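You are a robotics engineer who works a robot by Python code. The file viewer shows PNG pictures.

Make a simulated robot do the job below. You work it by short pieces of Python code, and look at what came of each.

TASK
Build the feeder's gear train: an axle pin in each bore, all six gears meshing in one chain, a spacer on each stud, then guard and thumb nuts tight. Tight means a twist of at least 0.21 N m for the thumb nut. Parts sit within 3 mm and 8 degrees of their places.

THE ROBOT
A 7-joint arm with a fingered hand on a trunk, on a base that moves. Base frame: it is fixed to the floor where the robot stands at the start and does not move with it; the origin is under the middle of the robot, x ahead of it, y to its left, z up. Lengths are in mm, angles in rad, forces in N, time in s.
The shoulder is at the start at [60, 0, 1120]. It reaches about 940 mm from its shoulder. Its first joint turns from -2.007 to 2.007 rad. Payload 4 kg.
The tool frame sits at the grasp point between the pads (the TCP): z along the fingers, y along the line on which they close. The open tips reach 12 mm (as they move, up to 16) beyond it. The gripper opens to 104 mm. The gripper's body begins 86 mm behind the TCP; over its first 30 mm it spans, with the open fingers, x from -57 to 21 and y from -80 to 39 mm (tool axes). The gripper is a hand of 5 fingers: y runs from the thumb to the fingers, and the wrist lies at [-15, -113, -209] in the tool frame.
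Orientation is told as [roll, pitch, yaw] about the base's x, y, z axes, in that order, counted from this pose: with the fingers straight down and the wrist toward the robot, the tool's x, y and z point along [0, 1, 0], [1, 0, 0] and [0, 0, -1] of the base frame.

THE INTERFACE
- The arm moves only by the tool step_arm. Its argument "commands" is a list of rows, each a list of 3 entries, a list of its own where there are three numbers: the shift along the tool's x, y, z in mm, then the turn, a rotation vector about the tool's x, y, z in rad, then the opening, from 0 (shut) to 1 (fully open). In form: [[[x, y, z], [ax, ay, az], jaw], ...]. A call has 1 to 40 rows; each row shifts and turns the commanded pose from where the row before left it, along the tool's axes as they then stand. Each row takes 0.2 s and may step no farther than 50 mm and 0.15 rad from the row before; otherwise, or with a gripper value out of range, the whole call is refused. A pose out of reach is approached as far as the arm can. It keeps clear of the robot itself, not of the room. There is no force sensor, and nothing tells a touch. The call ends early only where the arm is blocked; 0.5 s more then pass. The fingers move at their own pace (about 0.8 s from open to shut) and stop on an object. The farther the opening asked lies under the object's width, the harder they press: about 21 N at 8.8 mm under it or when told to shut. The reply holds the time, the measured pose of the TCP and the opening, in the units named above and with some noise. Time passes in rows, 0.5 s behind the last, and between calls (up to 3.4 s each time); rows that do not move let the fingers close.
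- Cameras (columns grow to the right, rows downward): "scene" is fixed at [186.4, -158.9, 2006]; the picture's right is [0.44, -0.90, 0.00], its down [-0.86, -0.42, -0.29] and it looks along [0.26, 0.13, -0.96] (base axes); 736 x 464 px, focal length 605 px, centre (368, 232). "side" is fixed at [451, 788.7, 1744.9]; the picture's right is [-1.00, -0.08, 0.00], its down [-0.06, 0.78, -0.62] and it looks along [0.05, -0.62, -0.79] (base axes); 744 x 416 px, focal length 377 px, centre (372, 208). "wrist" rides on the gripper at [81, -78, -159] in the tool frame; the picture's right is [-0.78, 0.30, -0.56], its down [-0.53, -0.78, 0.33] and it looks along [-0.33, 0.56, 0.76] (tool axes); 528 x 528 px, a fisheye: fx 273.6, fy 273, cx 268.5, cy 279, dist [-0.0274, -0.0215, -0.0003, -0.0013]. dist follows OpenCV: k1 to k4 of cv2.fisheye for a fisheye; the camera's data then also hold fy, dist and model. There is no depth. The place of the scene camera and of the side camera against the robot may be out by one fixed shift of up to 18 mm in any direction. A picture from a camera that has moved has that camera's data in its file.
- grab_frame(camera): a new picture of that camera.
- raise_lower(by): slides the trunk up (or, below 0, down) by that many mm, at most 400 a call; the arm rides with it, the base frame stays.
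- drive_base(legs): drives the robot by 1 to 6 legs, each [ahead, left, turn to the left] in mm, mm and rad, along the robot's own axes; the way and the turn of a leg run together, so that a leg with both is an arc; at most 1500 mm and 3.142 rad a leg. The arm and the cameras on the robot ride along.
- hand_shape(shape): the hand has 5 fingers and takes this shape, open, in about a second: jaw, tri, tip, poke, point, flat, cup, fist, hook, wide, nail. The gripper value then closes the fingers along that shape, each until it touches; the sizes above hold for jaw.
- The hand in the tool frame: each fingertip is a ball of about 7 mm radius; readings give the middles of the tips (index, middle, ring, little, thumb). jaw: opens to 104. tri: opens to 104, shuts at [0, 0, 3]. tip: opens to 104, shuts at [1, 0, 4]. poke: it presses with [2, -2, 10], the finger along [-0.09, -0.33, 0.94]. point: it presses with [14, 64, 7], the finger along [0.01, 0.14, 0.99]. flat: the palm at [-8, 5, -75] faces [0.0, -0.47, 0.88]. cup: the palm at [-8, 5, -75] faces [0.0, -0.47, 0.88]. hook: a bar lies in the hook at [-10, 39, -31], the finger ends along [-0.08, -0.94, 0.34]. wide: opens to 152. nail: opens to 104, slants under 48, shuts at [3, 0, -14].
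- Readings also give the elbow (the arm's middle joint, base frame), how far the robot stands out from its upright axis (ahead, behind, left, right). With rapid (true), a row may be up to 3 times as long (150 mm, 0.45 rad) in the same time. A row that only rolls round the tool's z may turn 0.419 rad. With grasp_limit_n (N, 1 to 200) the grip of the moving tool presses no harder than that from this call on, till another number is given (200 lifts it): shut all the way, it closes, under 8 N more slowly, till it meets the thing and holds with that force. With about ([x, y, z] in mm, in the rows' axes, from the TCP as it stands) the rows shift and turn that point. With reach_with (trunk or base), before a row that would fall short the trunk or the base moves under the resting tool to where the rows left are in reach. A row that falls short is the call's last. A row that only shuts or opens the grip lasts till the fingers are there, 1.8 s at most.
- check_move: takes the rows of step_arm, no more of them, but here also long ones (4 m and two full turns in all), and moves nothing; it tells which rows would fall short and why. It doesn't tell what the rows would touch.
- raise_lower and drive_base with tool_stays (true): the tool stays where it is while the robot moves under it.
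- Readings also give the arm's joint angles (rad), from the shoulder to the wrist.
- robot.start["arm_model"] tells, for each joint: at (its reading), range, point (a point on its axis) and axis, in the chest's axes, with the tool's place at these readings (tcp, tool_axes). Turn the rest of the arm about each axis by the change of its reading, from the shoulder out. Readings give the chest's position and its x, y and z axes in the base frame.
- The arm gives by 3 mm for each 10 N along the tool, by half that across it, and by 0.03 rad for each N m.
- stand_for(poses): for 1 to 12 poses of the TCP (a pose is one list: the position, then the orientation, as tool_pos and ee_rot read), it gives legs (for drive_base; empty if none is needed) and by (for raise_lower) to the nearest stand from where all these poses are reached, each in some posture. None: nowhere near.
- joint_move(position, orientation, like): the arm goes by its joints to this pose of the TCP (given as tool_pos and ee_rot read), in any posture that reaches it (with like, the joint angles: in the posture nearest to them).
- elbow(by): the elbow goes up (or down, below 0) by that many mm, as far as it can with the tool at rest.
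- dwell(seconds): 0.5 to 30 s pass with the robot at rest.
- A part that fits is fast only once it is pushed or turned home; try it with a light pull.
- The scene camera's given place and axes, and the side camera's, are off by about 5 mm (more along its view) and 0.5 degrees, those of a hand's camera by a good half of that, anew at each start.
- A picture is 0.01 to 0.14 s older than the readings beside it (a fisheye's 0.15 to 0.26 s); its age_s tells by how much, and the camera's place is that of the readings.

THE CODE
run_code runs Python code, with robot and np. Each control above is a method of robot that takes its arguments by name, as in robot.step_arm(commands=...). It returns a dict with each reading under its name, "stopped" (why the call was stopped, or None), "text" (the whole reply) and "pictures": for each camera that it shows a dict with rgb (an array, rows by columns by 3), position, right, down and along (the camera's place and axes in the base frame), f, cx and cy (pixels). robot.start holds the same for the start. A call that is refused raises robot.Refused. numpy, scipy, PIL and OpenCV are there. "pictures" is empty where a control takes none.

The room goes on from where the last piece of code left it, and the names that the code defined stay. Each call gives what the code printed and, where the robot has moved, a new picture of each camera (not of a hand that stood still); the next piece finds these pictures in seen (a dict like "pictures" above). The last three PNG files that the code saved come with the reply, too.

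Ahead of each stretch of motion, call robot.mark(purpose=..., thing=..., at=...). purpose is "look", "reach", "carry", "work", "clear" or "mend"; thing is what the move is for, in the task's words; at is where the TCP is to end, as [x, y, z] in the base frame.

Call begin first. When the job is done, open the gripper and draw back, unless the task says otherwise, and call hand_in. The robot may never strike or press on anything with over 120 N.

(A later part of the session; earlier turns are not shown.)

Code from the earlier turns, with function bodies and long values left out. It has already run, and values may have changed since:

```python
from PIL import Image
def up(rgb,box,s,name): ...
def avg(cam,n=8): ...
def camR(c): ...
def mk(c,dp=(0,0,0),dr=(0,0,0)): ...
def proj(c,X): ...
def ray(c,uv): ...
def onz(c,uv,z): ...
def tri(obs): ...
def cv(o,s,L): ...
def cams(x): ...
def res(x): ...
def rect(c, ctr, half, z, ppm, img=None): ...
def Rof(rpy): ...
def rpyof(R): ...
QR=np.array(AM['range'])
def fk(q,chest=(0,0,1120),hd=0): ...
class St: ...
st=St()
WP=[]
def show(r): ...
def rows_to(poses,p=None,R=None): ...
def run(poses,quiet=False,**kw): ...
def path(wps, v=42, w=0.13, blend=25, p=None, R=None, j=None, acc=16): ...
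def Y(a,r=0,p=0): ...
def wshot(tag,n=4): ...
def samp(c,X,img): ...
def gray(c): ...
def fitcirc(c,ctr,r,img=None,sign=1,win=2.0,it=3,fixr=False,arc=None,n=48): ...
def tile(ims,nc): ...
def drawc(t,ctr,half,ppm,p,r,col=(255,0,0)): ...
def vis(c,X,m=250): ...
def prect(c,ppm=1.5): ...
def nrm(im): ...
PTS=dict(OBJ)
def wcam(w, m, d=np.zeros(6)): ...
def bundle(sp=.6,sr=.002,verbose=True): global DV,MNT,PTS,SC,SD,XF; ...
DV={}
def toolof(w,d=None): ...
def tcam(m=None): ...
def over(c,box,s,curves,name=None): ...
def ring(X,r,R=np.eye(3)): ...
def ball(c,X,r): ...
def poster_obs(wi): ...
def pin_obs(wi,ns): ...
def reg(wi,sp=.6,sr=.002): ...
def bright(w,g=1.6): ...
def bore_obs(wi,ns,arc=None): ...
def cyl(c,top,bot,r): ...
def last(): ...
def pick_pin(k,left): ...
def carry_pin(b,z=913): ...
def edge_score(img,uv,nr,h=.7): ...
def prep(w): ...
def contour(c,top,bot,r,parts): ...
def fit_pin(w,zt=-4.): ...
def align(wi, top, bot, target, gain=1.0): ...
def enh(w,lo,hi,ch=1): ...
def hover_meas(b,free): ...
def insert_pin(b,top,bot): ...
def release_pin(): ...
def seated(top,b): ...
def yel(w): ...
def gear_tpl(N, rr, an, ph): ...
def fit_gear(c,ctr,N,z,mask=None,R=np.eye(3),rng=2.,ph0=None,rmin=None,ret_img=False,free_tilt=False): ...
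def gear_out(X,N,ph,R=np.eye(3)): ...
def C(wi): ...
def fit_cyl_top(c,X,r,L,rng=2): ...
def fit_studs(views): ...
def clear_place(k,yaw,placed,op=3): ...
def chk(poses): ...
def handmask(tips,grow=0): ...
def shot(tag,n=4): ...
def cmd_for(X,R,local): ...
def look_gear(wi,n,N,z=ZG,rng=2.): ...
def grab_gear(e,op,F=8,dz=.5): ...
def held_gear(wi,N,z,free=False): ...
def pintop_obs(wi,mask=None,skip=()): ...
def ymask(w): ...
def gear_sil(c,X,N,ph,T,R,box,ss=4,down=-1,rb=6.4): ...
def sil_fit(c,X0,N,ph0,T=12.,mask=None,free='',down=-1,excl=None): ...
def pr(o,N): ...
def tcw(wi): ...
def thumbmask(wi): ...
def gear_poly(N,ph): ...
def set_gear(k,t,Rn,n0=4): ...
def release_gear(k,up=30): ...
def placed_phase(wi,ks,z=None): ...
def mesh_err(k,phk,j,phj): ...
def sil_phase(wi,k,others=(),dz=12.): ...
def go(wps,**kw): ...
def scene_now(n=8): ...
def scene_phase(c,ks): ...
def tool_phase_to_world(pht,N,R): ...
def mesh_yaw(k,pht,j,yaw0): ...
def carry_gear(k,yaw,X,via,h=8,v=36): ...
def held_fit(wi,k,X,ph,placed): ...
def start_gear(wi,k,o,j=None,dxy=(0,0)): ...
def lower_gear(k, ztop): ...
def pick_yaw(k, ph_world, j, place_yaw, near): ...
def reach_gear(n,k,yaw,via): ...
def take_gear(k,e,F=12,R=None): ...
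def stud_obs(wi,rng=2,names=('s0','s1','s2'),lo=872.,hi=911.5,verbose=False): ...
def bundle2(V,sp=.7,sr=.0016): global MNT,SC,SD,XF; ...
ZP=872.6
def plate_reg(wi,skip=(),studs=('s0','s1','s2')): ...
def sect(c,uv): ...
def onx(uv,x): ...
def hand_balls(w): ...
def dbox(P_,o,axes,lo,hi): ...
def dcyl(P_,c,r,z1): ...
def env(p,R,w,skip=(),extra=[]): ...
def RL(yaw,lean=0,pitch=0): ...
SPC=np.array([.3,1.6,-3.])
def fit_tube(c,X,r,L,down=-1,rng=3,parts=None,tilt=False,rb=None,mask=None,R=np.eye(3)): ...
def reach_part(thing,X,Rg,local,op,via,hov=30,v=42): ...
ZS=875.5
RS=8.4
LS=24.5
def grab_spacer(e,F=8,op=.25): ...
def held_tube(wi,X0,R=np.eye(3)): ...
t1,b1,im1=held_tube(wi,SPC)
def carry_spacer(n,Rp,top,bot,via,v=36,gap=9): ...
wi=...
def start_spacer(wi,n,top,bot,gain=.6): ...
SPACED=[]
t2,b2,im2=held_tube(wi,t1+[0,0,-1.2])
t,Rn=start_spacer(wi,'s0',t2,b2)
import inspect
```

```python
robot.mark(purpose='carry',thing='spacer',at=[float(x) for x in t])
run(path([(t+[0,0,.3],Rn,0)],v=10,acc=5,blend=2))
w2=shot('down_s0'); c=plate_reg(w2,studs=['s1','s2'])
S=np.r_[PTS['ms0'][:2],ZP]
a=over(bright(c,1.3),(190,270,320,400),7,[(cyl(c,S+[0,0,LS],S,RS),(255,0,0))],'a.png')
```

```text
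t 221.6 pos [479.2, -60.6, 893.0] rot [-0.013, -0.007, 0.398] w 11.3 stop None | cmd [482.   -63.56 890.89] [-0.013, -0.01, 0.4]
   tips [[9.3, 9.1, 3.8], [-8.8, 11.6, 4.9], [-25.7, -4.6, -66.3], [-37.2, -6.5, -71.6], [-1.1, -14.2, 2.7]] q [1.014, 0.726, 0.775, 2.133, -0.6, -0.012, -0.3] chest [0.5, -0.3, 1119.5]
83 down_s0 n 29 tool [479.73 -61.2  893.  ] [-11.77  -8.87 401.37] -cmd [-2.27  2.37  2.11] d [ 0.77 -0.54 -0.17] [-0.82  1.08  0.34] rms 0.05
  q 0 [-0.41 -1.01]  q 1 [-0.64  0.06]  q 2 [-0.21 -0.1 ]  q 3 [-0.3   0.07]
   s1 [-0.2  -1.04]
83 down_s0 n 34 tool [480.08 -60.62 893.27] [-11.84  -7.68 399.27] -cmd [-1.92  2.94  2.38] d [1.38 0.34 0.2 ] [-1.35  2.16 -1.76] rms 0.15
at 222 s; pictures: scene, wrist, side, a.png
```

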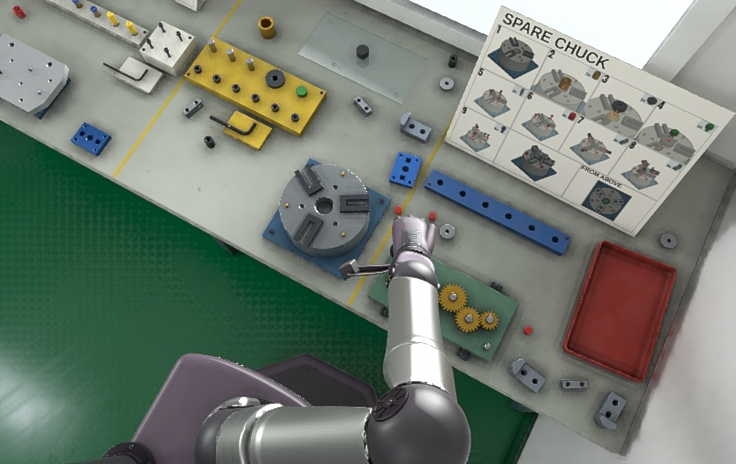

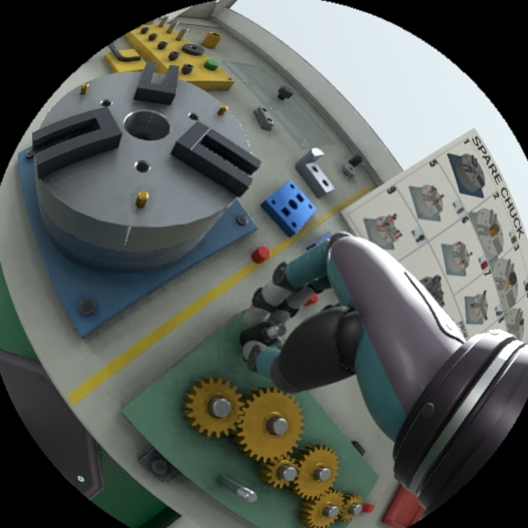

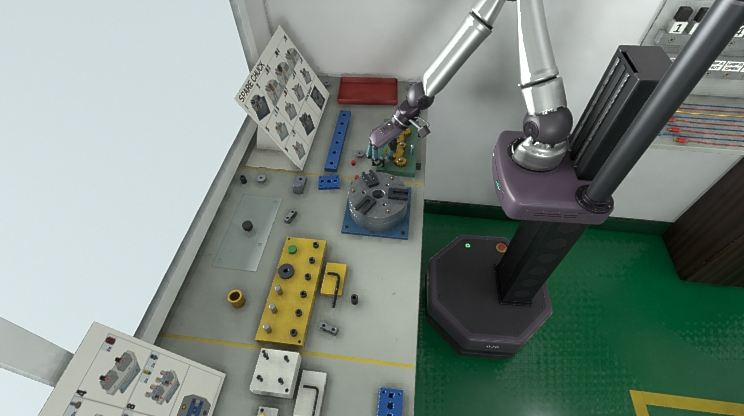

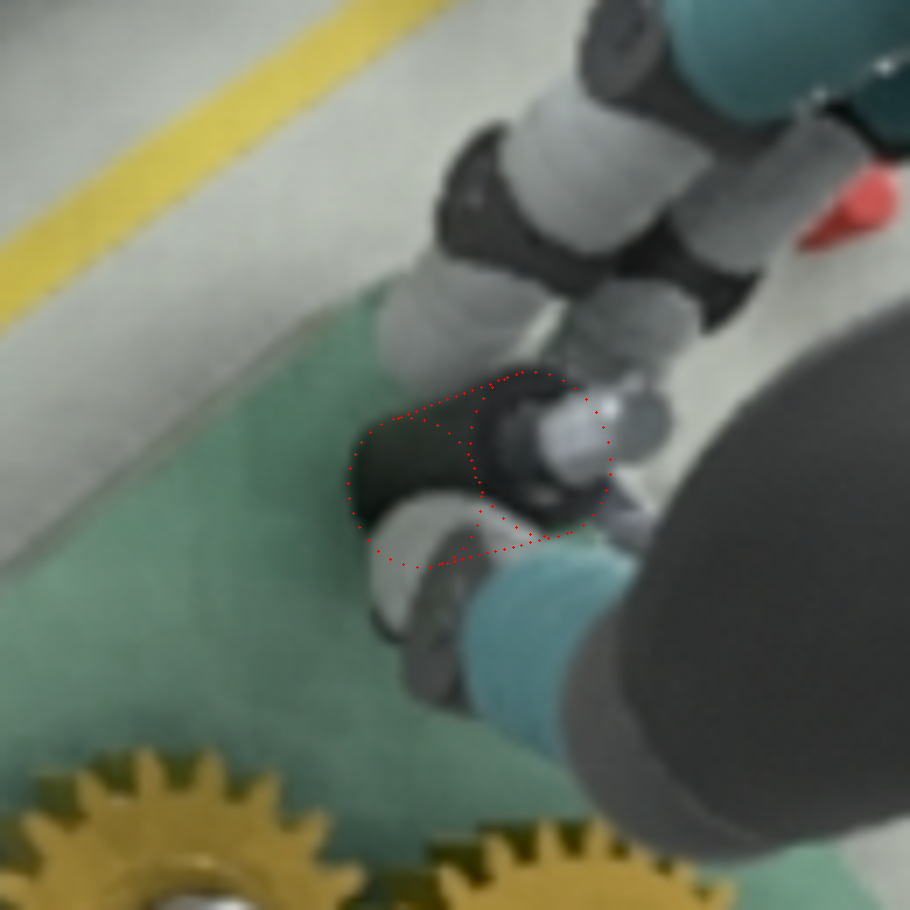

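```python
SPACED.append('s0')
robot.mark(purpose='clear',thing='spacer',at=[float(st.p[0]),float(st.p[1]),930.])
p0=st.p.copy()
run([(p0,st.R,.25),(p0,st.R,.25)]+path([(p0+[0,0,12],None,.25)],v=8,acc=5,j=.25)[:0],quiet=True)
X=np.r_[517.8,397.3,ZS]; Rg=Y(.7)
via=[(p0+[0,0,50],st.R,.25),((484,-35,982),Y(.42),.25),((495,110,992),Y(.52),.25),((508,260,985),Y(.63),.25)]
wi=reach_part('spacer',X,Rg,SPC,.25,via,hov=30,v=44)
c=C(wi)
t_,b_,im=fit_tube(c,X,RS,LS,rb=4.4,rng=5); print(t_,b_)
Image.fromarray(im).save('a.png')
p_,R_=toolof(WP[wi],DV[wi]); print('in tool',R_.T@(t_-p_))
```

```text
t 227.2 pos [515.7, 396.5, 902.4] rot [0.0, 0.002, 0.703] w 27.3 stop None | cmd [519.27 395.04 901.4 ] [0.0, 0.0, 0.7]
   tips [[8.7, 19.8, 3.4], [-8.6, 21.1, 4.1], [-24.9, -7.1, -55.9], [-35.0, -7.6, -61.8], [-0.5, -21.2, 2.4]] q [-0.559, 0.796, 0.183, 1.595, -0.716, 0.145, 0.62] chest [0.3, 1.4, 1119.6]
84 hov_spacer unregistered; tool [515.74 397.44 902.99] [ -1.12   1.31 703.67] -cmd [-3.53  2.4   1.59]
[517.33 396.28 875.5 ] [517.33 396.28 851.  ]
in tool [-1.88  0.5  27.49]
at 227 s; pictures: scene, wrist, side, a.png
```

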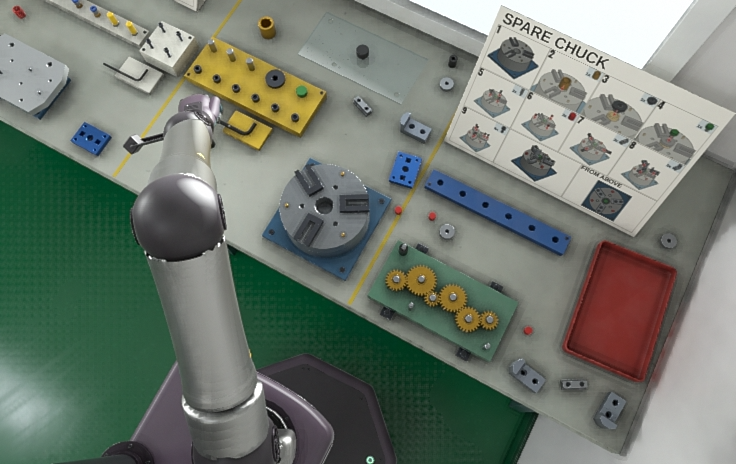

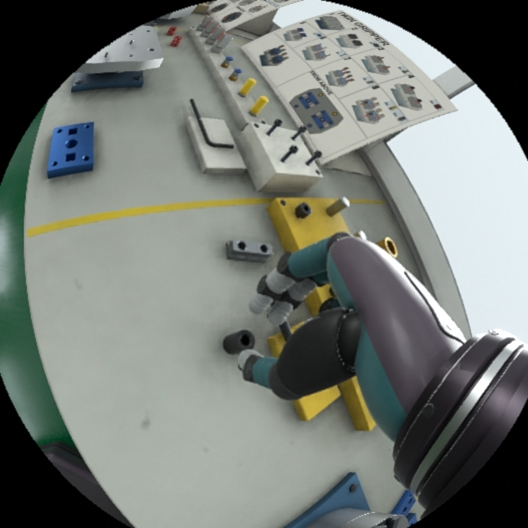

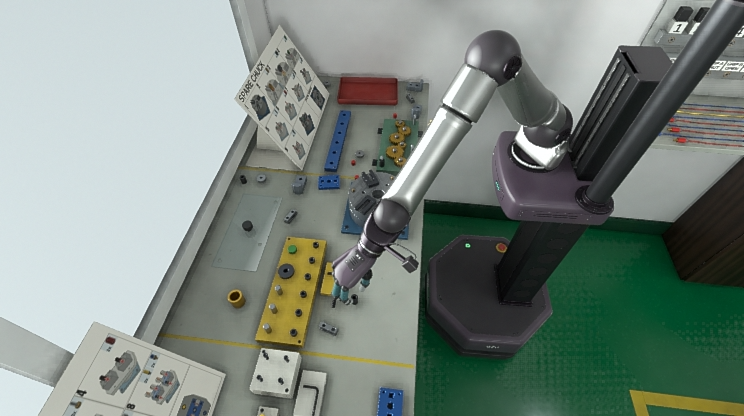

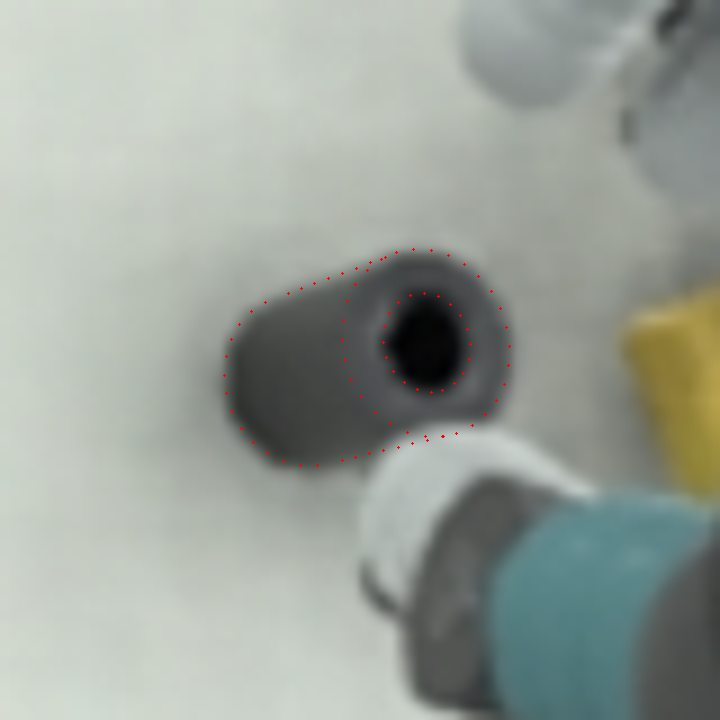

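```python
e=R_@(R_.T@(t_-p_)-np.array([-.3,1.2,-3]));print(e)
robot.mark(purpose='reach',thing='spacer',at=[float(x) for x in st.p+e])
wi=grab_spacer(e,8,.25)
top,bot,im=held_tube(wi,[-1,0.3,-3.5]); Image.fromarray(im).save('a.png')
```

```text
[  0.48  -1.71 -30.49]
t 230.1 pos [517.4, 395.7, 873.2] rot [0.0, 0.002, 0.701] w 11.2 stop None | cmd [519.75 393.33 870.91] [0.0, 0.0, 0.7]
   tips [[7.4, 12.8, 4.1], [-8.6, 12.8, 3.6], [-24.7, -7.2, -59.9], [-35.6, -7.5, -65.8], [0.9, -12.6, 3.8]] q [-0.616, 0.852, 0.098, 1.592, -0.712, 0.07, 0.649] chest [0.3, 1.4, 1119.6]
85 grip_sp unregistered; tool [516.5  395.22 871.75] [  0.82   2.39 703.29] -cmd [-3.25  1.88  0.83]
held top [ 0.53  1.83 -3.5 ] bottom [ 0.7   0.87 21.  ]
at 230 s; pictures: scene, wrist, side, a.png
```

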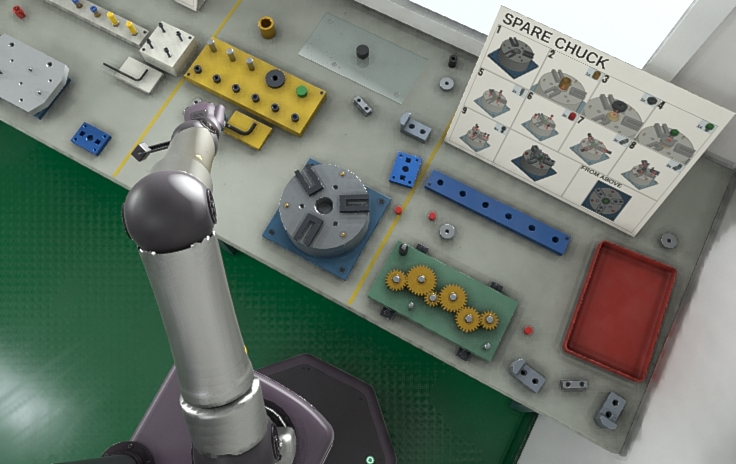

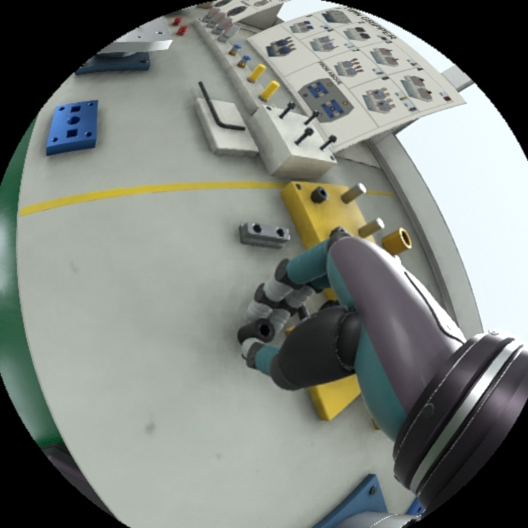

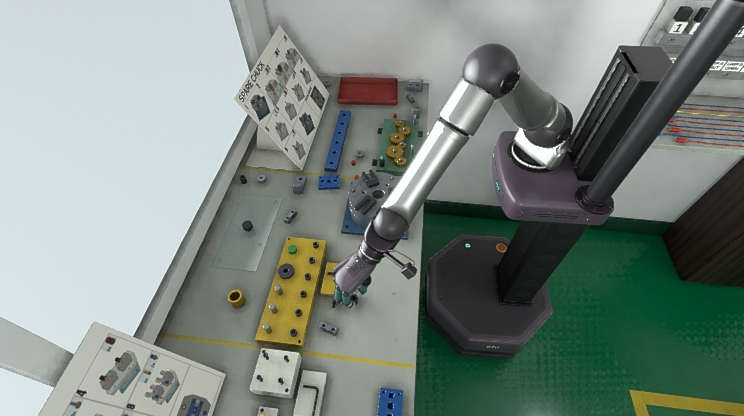

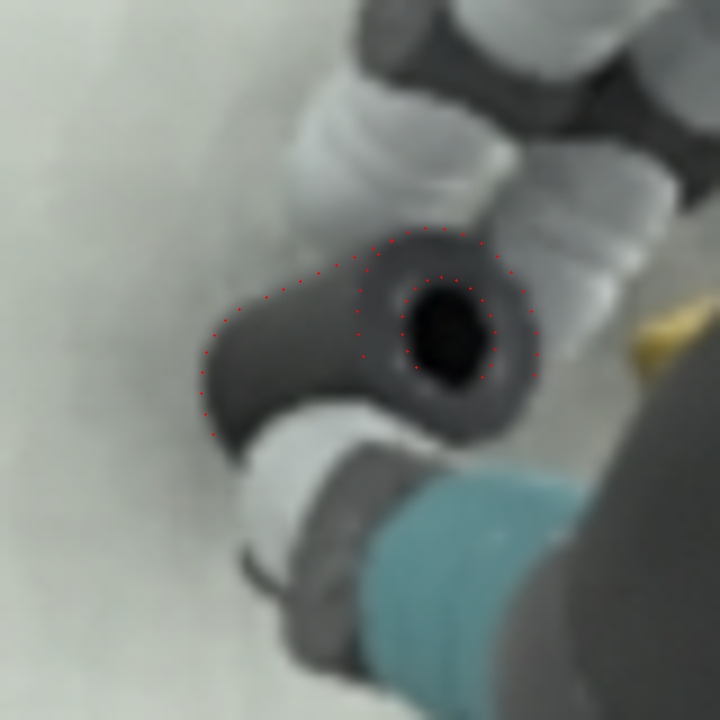

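```python
Rp=Y(.6); p0=st.p.copy()
wi=carry_spacer('s1',Rp,top,bot,[(p0+[0,0,45],None,0),((495,300,975),None,0),((455,170,995),None,0),((410,-30,992),Rp,0)],v=42)
c=plate_reg(wi,studs=['s1','s2'])
top,bot,im=held_tube(wi,top)
S=np.r_[PTS['ms1'][:2],913.3]
p_,R_=toolof(WP[wi],DV[wi]); print('bottom',p_+R_@bot,'top',p_+R_@top,'stud',S)
im2=over(bright(c,1.3),(205,295,295,375),9,[(cyl(c,S,np.r_[S[:2],ZP],4),(255,0,0))])
Image.fromarray(np.hstack([im,im2])).save('a.png')
```

```text
t 234.4 pos [383.4, -124.1, 943.5] rot [0.003, -0.002, 0.602] w 11.6 stop None | cmd [ 388.09 -124.63  942.2 ] [0.0, 0.0, 0.6]
   tips [[7.4, 12.8, 4.1], [-8.6, 12.8, 3.6], [-25.1, -3.9, -65.4], [-37.0, -4.7, -70.9], [0.2, -11.5, 2.3]] q [1.773, 0.948, 1.356, 2.215, -0.691, 0.483, -0.682] chest [-0.1, 0.3, 1120.1]
86 hov_s1 n 28 tool [ 384.94 -124.77  944.16] [  1.69   0.05 602.35] -cmd [-3.16 -0.14  1.96] d [ 0.73 -0.03 -0.4 ] [1.42 2.13 0.69] rms 0.06
  q 0 [ 0.09 -0.55]  q 4 [ 0.61 -0.52]  q 5 [ 0.41 -0.82]
   s2 [ 0.4  -0.13]
86 hov_s1 n 32 tool [ 384.77 -124.33  944.05] [  1.56  -0.27 601.48] -cmd [-3.32  0.3   1.85] d [ 0.53  0.49 -0.55] [ 1.49  1.78 -0.18] rms 0.09
held top [-0.31  1.65 -3.5 ] bottom [ 0.52  0.68 21.  ]
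bottom [ 385.02 -123.48  923.05] top [ 386.31 -123.66  947.55] stud [ 385.92 -122.55  913.3 ]
at 234 s; pictures: scene, wrist, side, a.png
```

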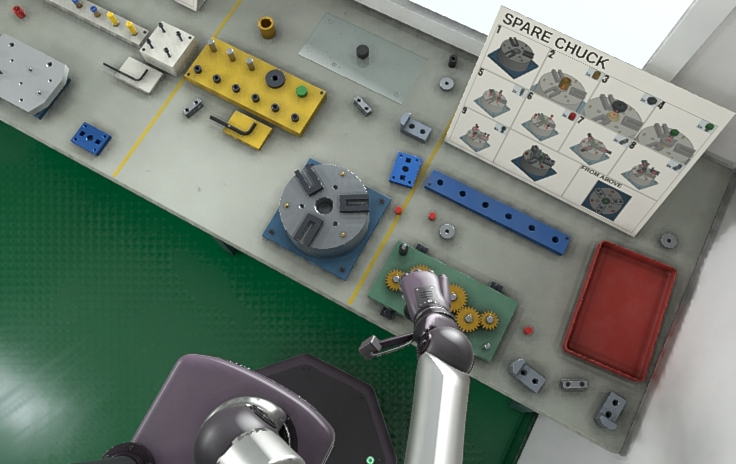

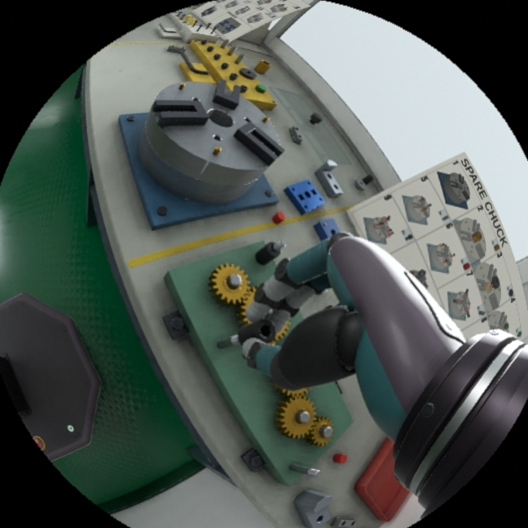

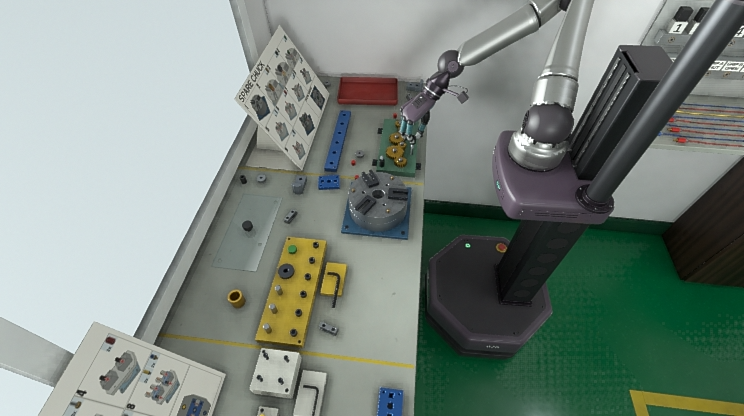

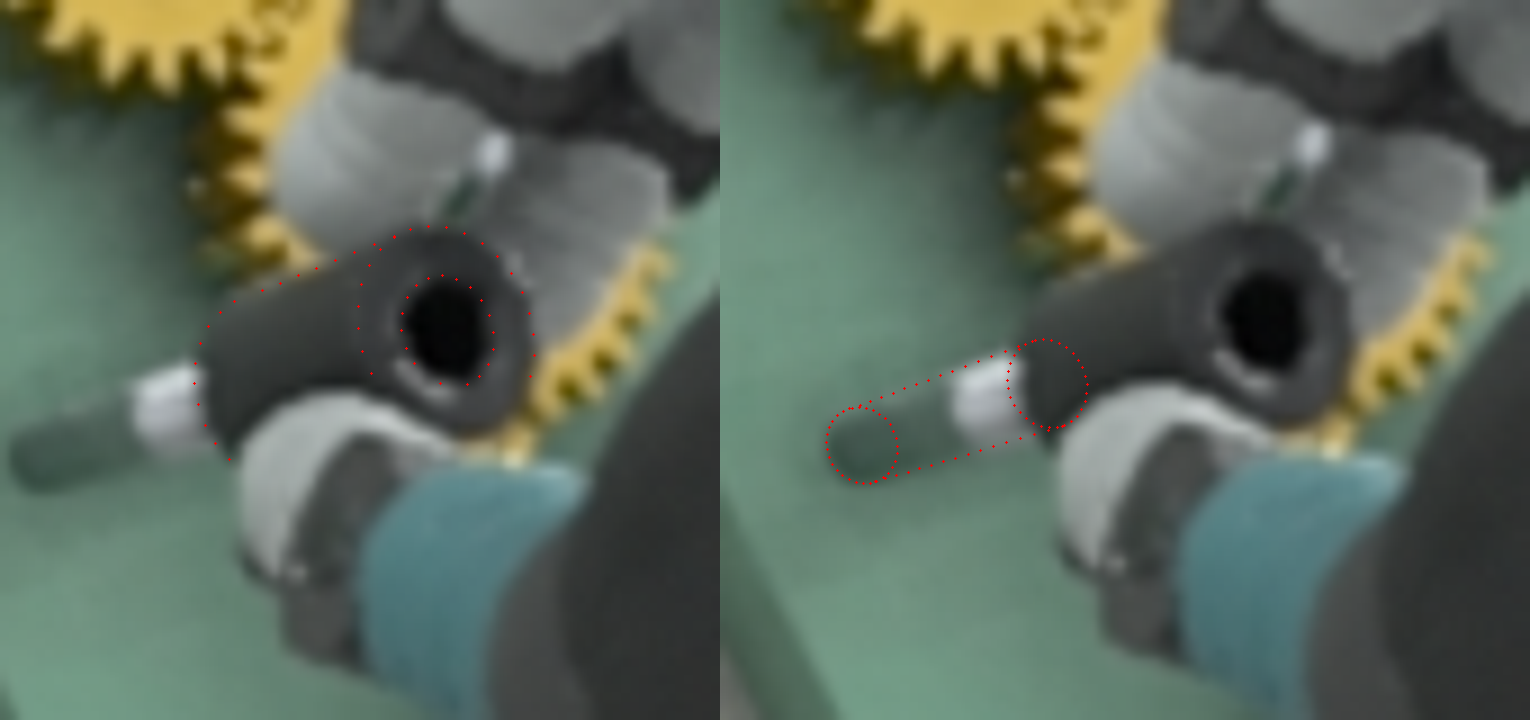

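```python
t,Rn=start_spacer(wi,'s1',top,bot,gain=.5)
w2=last(); top2,bot2,im=held_tube(w2,top)
p_,R_=toolof(WP[w2],DV[w2]); print('bottom',p_+R_@bot2,'top',p_+R_@top2,'stud',S)
Image.fromarray(im).save('b.png')
```

```text
t 236.6 pos [384.8, -122.6, 925.9] rot [-0.018, -0.017, 0.6] w 11.4 stop None | cmd [ 388.44 -123.63  924.74] [-0.018, -0.02, 0.6]
   tips [[8.6, 11.2, 2.7], [-8.6, 12.8, 3.6], [-25.1, -3.9, -65.4], [-37.0, -4.7, -70.9], [-1.3, -12.3, 3.2]] q [1.742, 0.96, 1.286, 2.232, -0.733, 0.403, -0.686] chest [-0.3, 0.2, 1120.1]
87 on_s1 n 30 tool [ 385.87 -123.4   925.77] [-17.4  -15.83 601.28] -cmd [-2.57  0.23  1.03] d [ 0.72 -0.06 -0.41] [0.77 2.1  0.72] rms 0.06
  q 0 [ 0.55 -1.18]  q 4 [ 0.47 -0.54]  q 5 [ 0.73 -0.36]
   s2 [ 0.36 -0.03]
87 on_s1 n 34 tool [ 385.36 -122.67  926.04] [-17.28 -15.33 599.85] -cmd [-3.08  0.96  1.3 ] d [ 0.32  0.86 -0.1 ] [ 0.58  2.58 -0.71] rms 0.12
held top [-0.62  1.37 -3.5 ] bottom [ 0.31 -0.21 21.  ]
bottom [ 385.48 -122.65  905.04] top [ 386.76 -122.39  929.57] stud [ 385.92 -122.55  913.3 ]
at 237 s; pictures: scene, wrist, side, a.png, b.png
```

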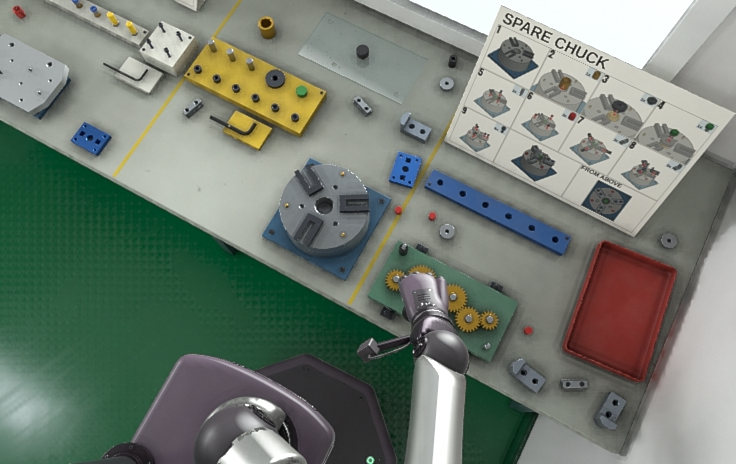

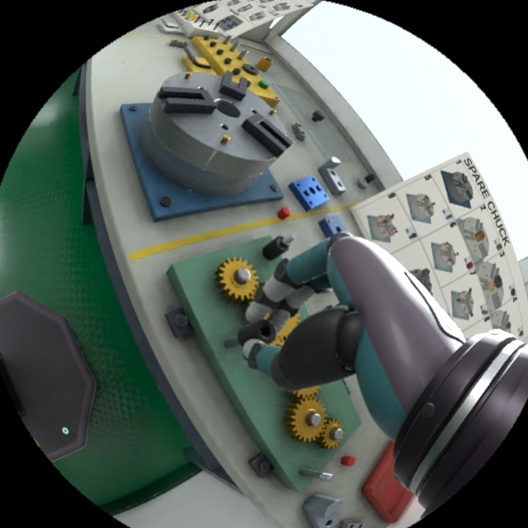

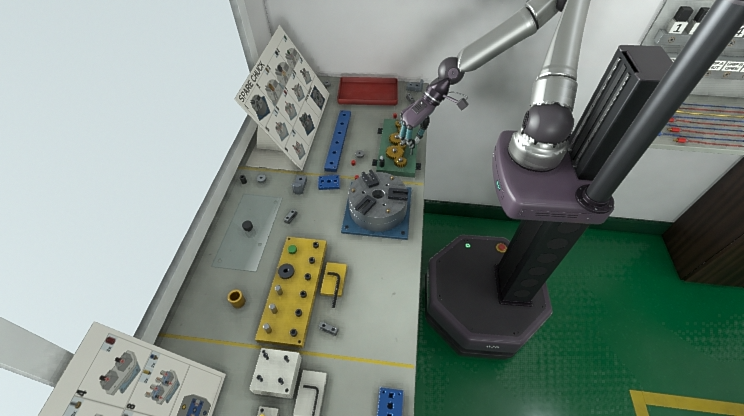

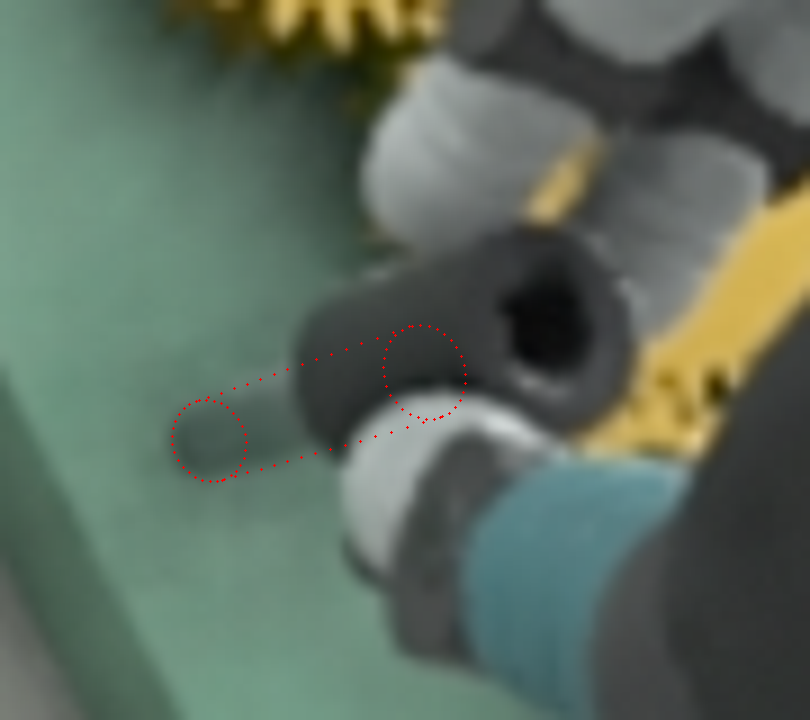

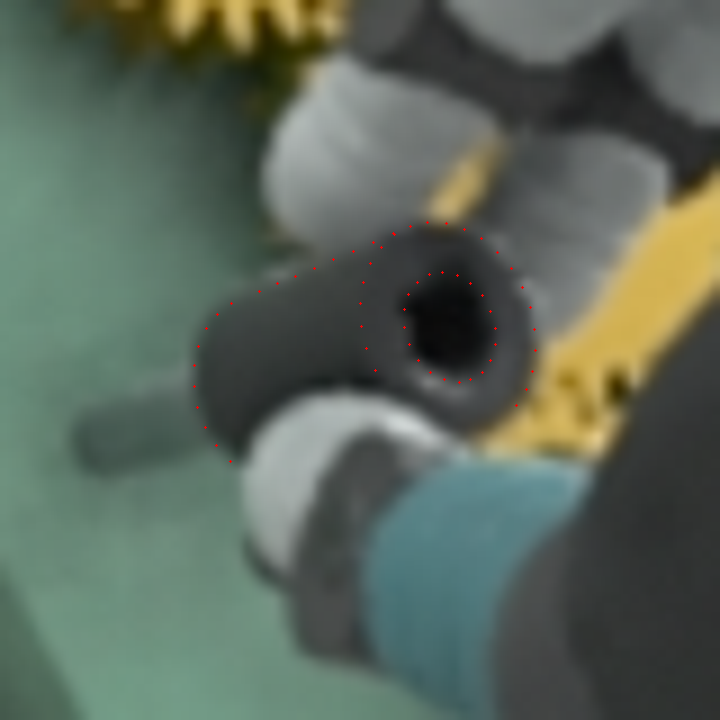

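```python
run(path([(t+[0,0,.5],Rn,0)],v=10,acc=5,blend=2))
w2=shot('down_s1'); c=plate_reg(w2,studs=['s2'])
S=np.r_[PTS['ms1'][:2],ZP]
a=over(bright(c,1.3),(190,270,320,400),7,[(cyl(c,S+[0,0,LS],S,RS),(255,0,0))],'a.png')
```

```text
t 238.1 pos [384.4, -121.1, 893.2] rot [-0.018, -0.017, 0.6] w 11.5 stop None | cmd [ 388.44 -123.63  892.24] [-0.018, -0.02, 0.6]
   tips [[8.6, 11.2, 2.7], [-8.8, 11.7, 3.8], [-25.1, -3.9, -65.4], [-37.0, -4.7, -70.9], [0.7, -13.1, 3.1]] q [1.669, 0.988, 1.157, 2.234, -0.792, 0.307, -0.686] chest [-0.3, 0.1, 1120.2]
88 down_s1 unregistered; tool [ 385.5  -123.81  895.06] [-19.36 -17.17 597.45] -cmd [-2.94 -0.18  2.82]
  q 0 [ 2.08 -2.6 ]  q 4 [ 1.13 -2.87]  q 5 [ 1.56 -3.59]
   s2 [-0.42 -1.23]
88 down_s1 n 4 tool [ 384.42 -121.42  894.55] [-18.33 -15.56 601.06] -cmd [-4.02  2.21  2.31] d [-0.87  1.99 -0.3 ] [-0.05  1.92  3.63] rms 0.54
at 238 s; pictures: scene, wrist, side, a.png
```

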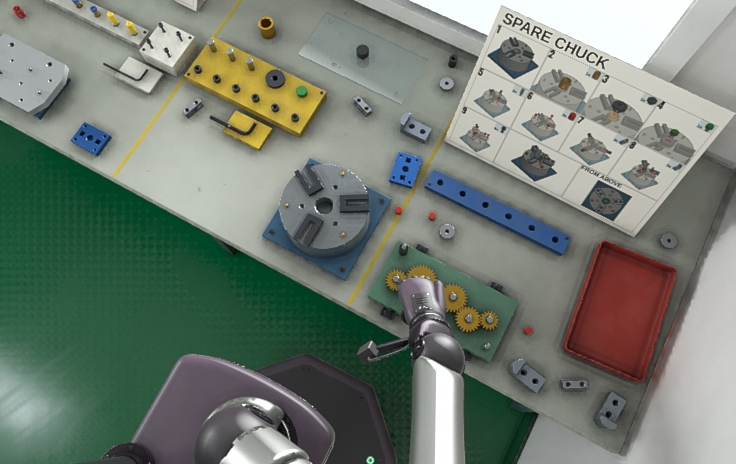

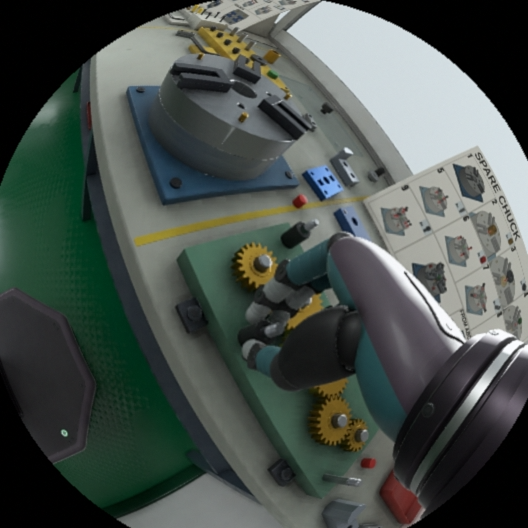

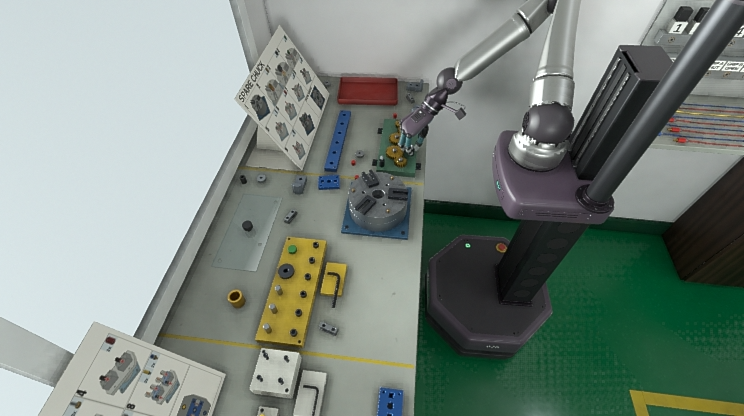

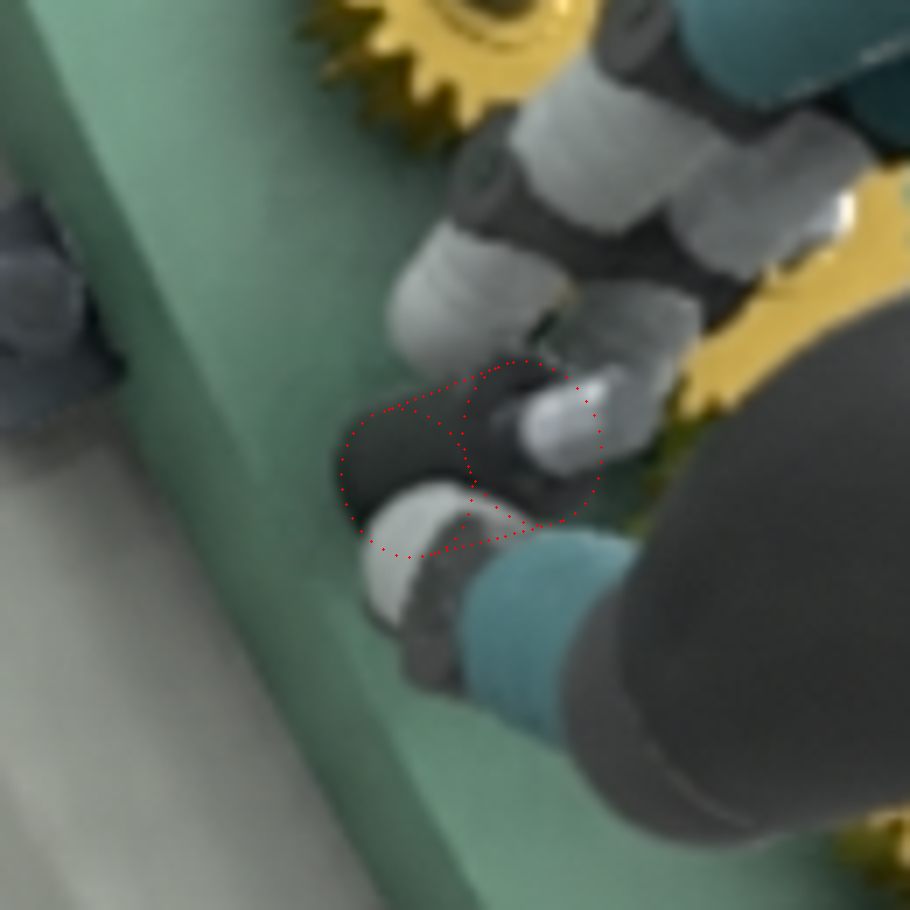

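```python
SPACED.append('s1')
Rg=RL(-1.55,.42); print(Rg, rpyof(Rg))
X=np.r_[PTS['sp1'][:2],ZS]; print(X)
g=X+[0,0,-3.5]-Rg@np.array([0,1.2,0]); print(g)
for yaw in (-1.3,-1.4,-1.55,-1.7):
  for lean in (.3,.36,.42,.5):
    print(yaw,lean,env(g,RL(yaw,lean),26,skip=('sp1',)),env(g-30*RL(yaw,lean)[:,2],RL(yaw,lean),26),end=' | ')
  print()
def P6(p,R): return [float(x) for x in p]+[float(x) for x in rpyof(R)]
r=robot.stand_for(poses=[P6(g,Rg)]);print(r['text'])
r=robot.stand_for(poses=[P6(g,Rg),P6([843,206,872],Y(.25)),P6([431,-171,915],Y(.25)),P6([380,-276,893],RL(0,.42))]);print(r['text'])
print(robot.start['arm_model'])
print(QR)
```

```text
[[ 0.91  0.02  0.41]
 [ 0.02 -1.    0.01]
 [ 0.41  0.   -0.91]] [ 0.42  0.   -1.55]
[911.76  24.89 875.5 ]
[911.74  26.09 872.  ]
-1.3 0.3 (np.float64(1.7), 'sill') (np.float64(9.4), 'sill') | -1.3 0.36 (np.float64(2.0), 'sill') (np.float64(11.0), 'sill') | -1.3 0.42 (np.float64(2.3), 'sill') (np.float64(12.5), 'sill') | -1.3 0.5 (np.float64(2.0), 'sill') (np.float64(10.4), 'poster') | 
-1.4 0.3 (np.float64(3.8), 'sill') (np.float64(11.4), 'sill') | -1.4 0.36 (np.float64(4.1), 'sill') (np.float64(13.0), 'sill') | -1.4 0.42 (np.float64(3.8), 'sill') (np.float64(14.6), 'sill') | -1.4 0.5 (np.float64(3.5), 'sill') (np.float64(15.0), 'poster') | 
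-1.55 0.3 (np.float64(-0.7), 'glass') (np.float64(8.1), 'glass') | -1.55 0.36 (np.float64(6.6), 'table') (np.float64(16.0), 'sill') | -1.55 0.42 (np.float64(6.2), 'table') (np.float64(17.2), 'sp1') | -1.55 0.5 (np.float64(5.7), 'table') (np.float64(17.1), 'sp1') | 
-1.7 0.3 (np.float64(-12.4), 'glass') (np.float64(-3.6), 'glass') | -1.7 0.36 (np.float64(-1.2), 'glass') (np.float64(9.3), 'glass') | -1.7 0.42 (np.float64(6.2), 'table') (np.float64(17.3), 'sp1') | -1.7 0.5 (np.float64(5.7), 'table') (np.float64(17.2), 'sp1') | 
legs: [[225.0, 75.0, 0.0]]
by: 100.0
legs: [[225.0, 75.0, 0.0]]
by: 100.0
{'at': [1.12452, 0.06912, -0.08796, 1.85808, 0.70197, 1.07565, -1.51233], 'range': [[-1.95477, 1.95477], [-0.31416, 2.70526], [-2.56563, 2.56563], [0.03491, 2.6529], [-2.86234, 2.86234], [-2.00713, 2.00713], [-3.00197, 3.00197]], 'point': [[59.6, 0.2, -99.9], [59.6, 0.2, 0.1], [62.7, -6.4, 104.9], [69.9, -21.6, 349.3], [106.5, -120.0, 310.3], [184.3, -329.1, 227.4], [226.5, -329.1, 171.5]], 'axis': [[0.0004, -0.0001, -1.0], [0.9021, 0.4316, 0.0003], [0.0294, -0.0622, 0.9976], [0.9364, 0.3509, -0.0058], [0.327, -0.8785, -0.3484], [0.7972, 0.0585, 0.6009], [0.6019, -0.0002, -0.7985]], 'slides': [False, False, False, False, False, False, False], 'tcp': [297.9, -314.1, 18.2], 'tool_axes': [[0.0, 1.0, -0.0002], [1.0, 0.0, 0.0002], [0.0002, -0.0002, -1.0]]}
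[[-1.95  1.95]
 [-0.31  2.71]
 [-2.57  2.57]
 [ 0.03  2.65]
 [-2.86  2.86]
 [-2.01  2.01]
 [-3.    3.  ]]
at 238 s; pictures: scene, wrist, side
```

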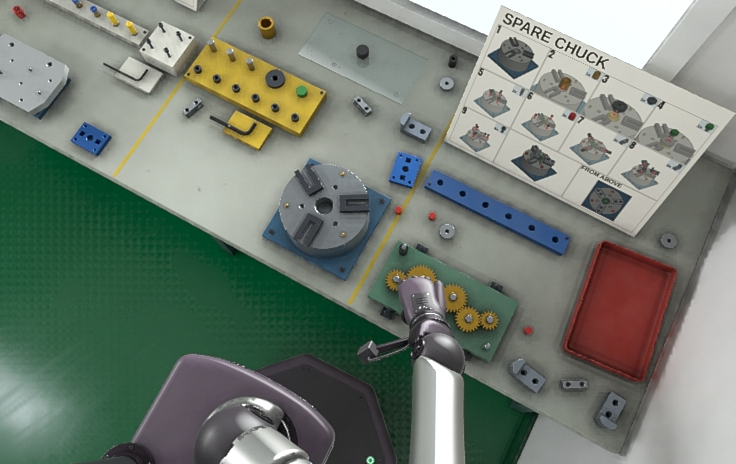

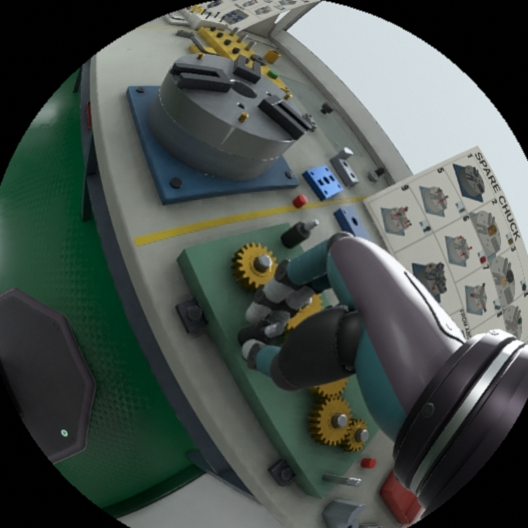

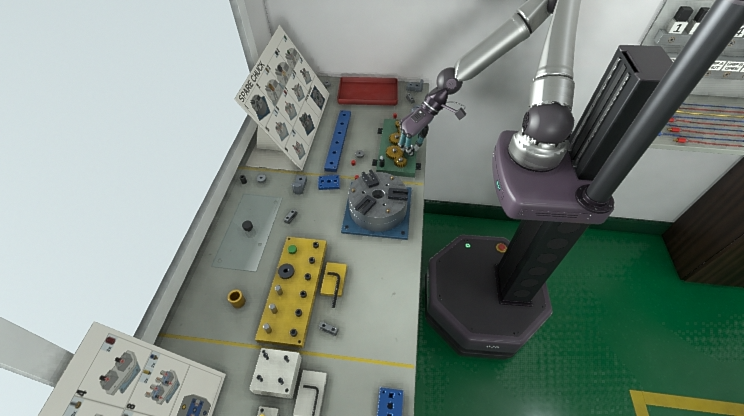

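```python
def chk_long(wps,shift=(0,0,0)):
    ps=[(np.array(a,float)-shift,b,st.j) for a,b in wps]
    r=robot.check_move(commands=rows_to(ps)); return r
for sh in [(90,0,0),(110,0,0),(130,0,0),(130,40,0),(150,40,0)]:
    sh=np.array(sh,float)
    wps=[(st.p+[0,0,90]+sh,st.R),((640,20,1000),Y(-.3)),((800,60,980),RL(-1.2,.3)),(g-70*Rg[:,2],Rg),(g,Rg)]
    r=chk_long(wps,sh); print(sh,r['text']); 
print({k:v for k,v in r.items() if k not in ('pictures','text')})
```

```text
[90.  0.  0.] every row is in reach
fingertips at the last pose, as now bent (base frame): [[827.0, 16.0, 874.0], [812.0, 16.0, 866.0], [768.0, 31.0, 923.0], [755.0, 32.0, 923.0], [819.0, 41.0, 870.0]]
[110.   0.   0.] every row is in reach
fingertips at the last pose, as now bent (base frame): [[807.0, 16.0, 874.0], [792.0, 16.0, 866.0], [748.0, 31.0, 923.0], [735.0, 32.0, 923.0], [799.0, 41.0, 870.0]]
[130.   0.   0.] every row is in reach
fingertips at the last pose, as now bent (base frame): [[787.0, 16.0, 874.0], [772.0, 16.0, 866.0], [728.0, 31.0, 923.0], [715.0, 32.0, 923.0], [779.0, 41.0, 870.0]]
[130.  40.   0.] every row is in reach
fingertips at the last pose, as now bent (base frame): [[787.0, -24.0, 874.0], [772.0, -24.0, 866.0], [728.0, -9.0, 923.0], [715.0, -8.0, 923.0], [779.0, 1.0, 870.0]]
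[150.  40.   0.] every row is in reach
fingertips at the last pose, as now bent (base frame): [[767.0, -24.0, 874.0], [752.0, -24.0, 866.0], [708.0, -9.0, 923.0], [695.0, -8.0, 923.0], [759.0, 1.0, 870.0]]
{'stopped': None, 'every row is in reach': '', 'fingertips at the last pose, as now bent (base frame)': [[767.0, -24.0, 874.0], [752.0, -24.0, 866.0], [708.0, -9.0, 923.0], [695.0, -8.0, 923.0], [759.0, 1.0, 870.0]]}
at 238 s; pictures: scene, wrist, side
```

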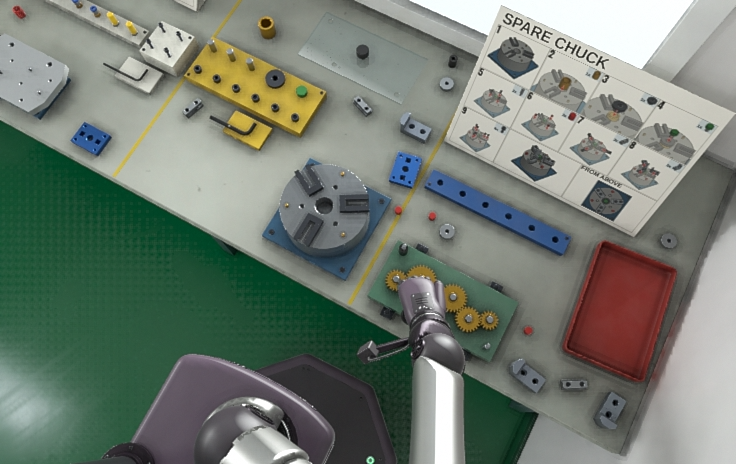

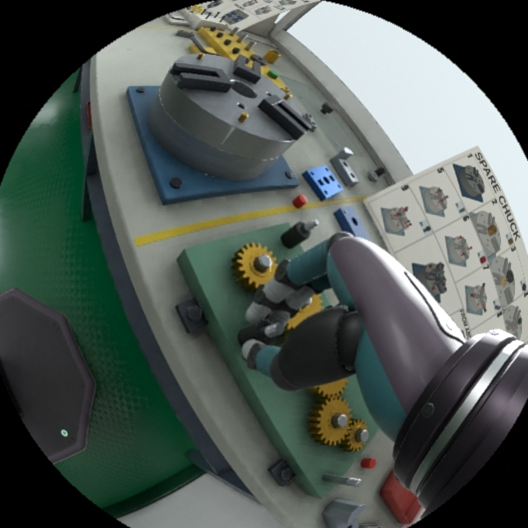

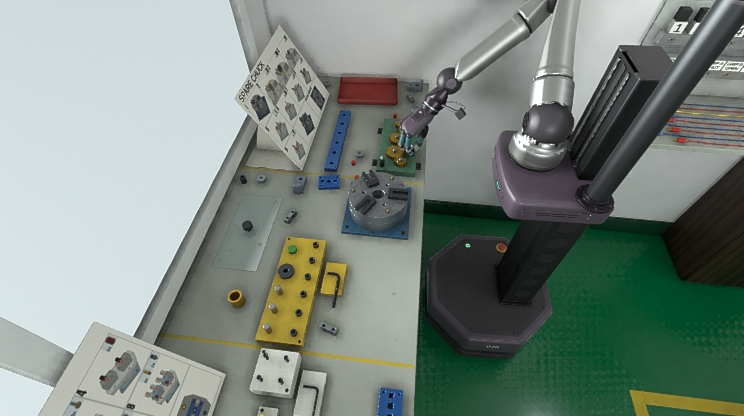

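```python
for sh in [(70,0,0),(90,0,0),(100,0,0)]:
    sh=np.array(sh,float)
    wps=[(st.p+[0,0,90]+sh,st.R),((640,20,1000),Y(-.3)),((800,60,980),RL(-1.2,.3)),(g,Rg),((700,0,990),RL(-1.0,.42)),((380,-276,960),RL(-.3,.42)),((380,-276,893),RL(-.3,.42))]
    r=chk_long(wps,sh); print(sh,r['text'][:300]); 
    wps=[(st.p+[0,0,90]+sh,st.R),((843,206,900),Y(.25)),((843,206,870),Y(.25)),((700,100,1000),Y(.25)),((431,-171,990),Y(.25)),((431,-171,915),Y(.25)),((431,-171,960),Y(.25)),((857,14,900),Y(-.75)),((857,14,860),Y(-.75))]
    r=chk_long(wps,sh); print(sh,r['text'][:300]); 
    wps=[(st.p+[0,0,90]+sh,st.R),((380,-276,960),Y(-.3)),((380,-276,893),Y(-.3))]
    r=chk_long(wps,sh); print(sh,r['text'][:300]); 
```

```text
[70.  0.  0.] every row is in reach
fingertips at the last pose, as now bent (base frame): [[320.0, -270.0, 894.0], [316.0, -284.0, 887.0], [288.0, -321.0, 944.0], [283.0, -333.0, 944.0], [294.0, -269.0, 891.0]]
[70.  0.  0.] every row is in reach
fingertips at the last pose, as now bent (base frame): [[798.0, 14.0, 858.0], [786.0, 1.0, 857.0], [763.0, 0.0, 927.0], [754.0, -8.0, 932.0], [774.0, 25.0, 858.0]]
[70.  0.  0.] every row is in reach
fingertips at the last pose, as now bent (base frame): [[320.0, -270.0, 891.0], [315.0, -286.0, 890.0], [295.0, -297.0, 960.0], [291.0, -308.0, 965.0], [294.0, -270.0, 891.0]]
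[90.  0.  0.] every row is in reach
fingertips at the last pose, as now bent (base frame): [[300.0, -270.0, 894.0], [296.0, -284.0, 887.0], [268.0, -321.0, 944.0], [263.0, -333.0, 944.0], [274.0, -269.0, 891.0]]
[90.  0.  0.] every row is in reach
fingertips at the last pose, as now bent (base frame): [[778.0, 14.0, 858.0], [766.0, 1.0, 857.0], [743.0, 0.0, 927.0], [734.0, -8.0, 932.0], [754.0, 25.0, 858.0]]
[90.  0.  0.] every row is in reach
fingertips at the last pose, as now bent (base frame): [[300.0, -270.0, 891.0], [295.0, -286.0, 890.0], [275.0, -297.0, 960.0], [271.0, -308.0, 965.0], [274.0, -270.0, 891.0]]
[100.   0.   0.] every row is in reach
fingertips at the last pose, as now bent (base frame): [[290.0, -270.0, 894.0], [286.0, -284.0, 887.0], [258.0, -321.0, 944.0], [253.0, -333.0, 944.0], [264.0, -269.0, 891.0]]
[100.   0.   0.] every row is in reach
fingertips at the last pose, as now bent (base frame): [[768.0, 14.0, 858.0], [756.0, 1.0, 857.0], [733.0, 0.0, 927.0], [725.0, -8.0, 932.0], [744.0, 25.0, 858.0]]
[100.   0.   0.] every row is in reach
fingertips at the last pose, as now bent (base frame): [[290.0, -270.0, 891.0], [285.0, -286.0, 890.0], [265.0, -297.0, 960.0], [261.0, -308.0, 965.0], [264.0, -270.0, 891.0]]
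at 238 s; pictures: scene, wrist, side
```

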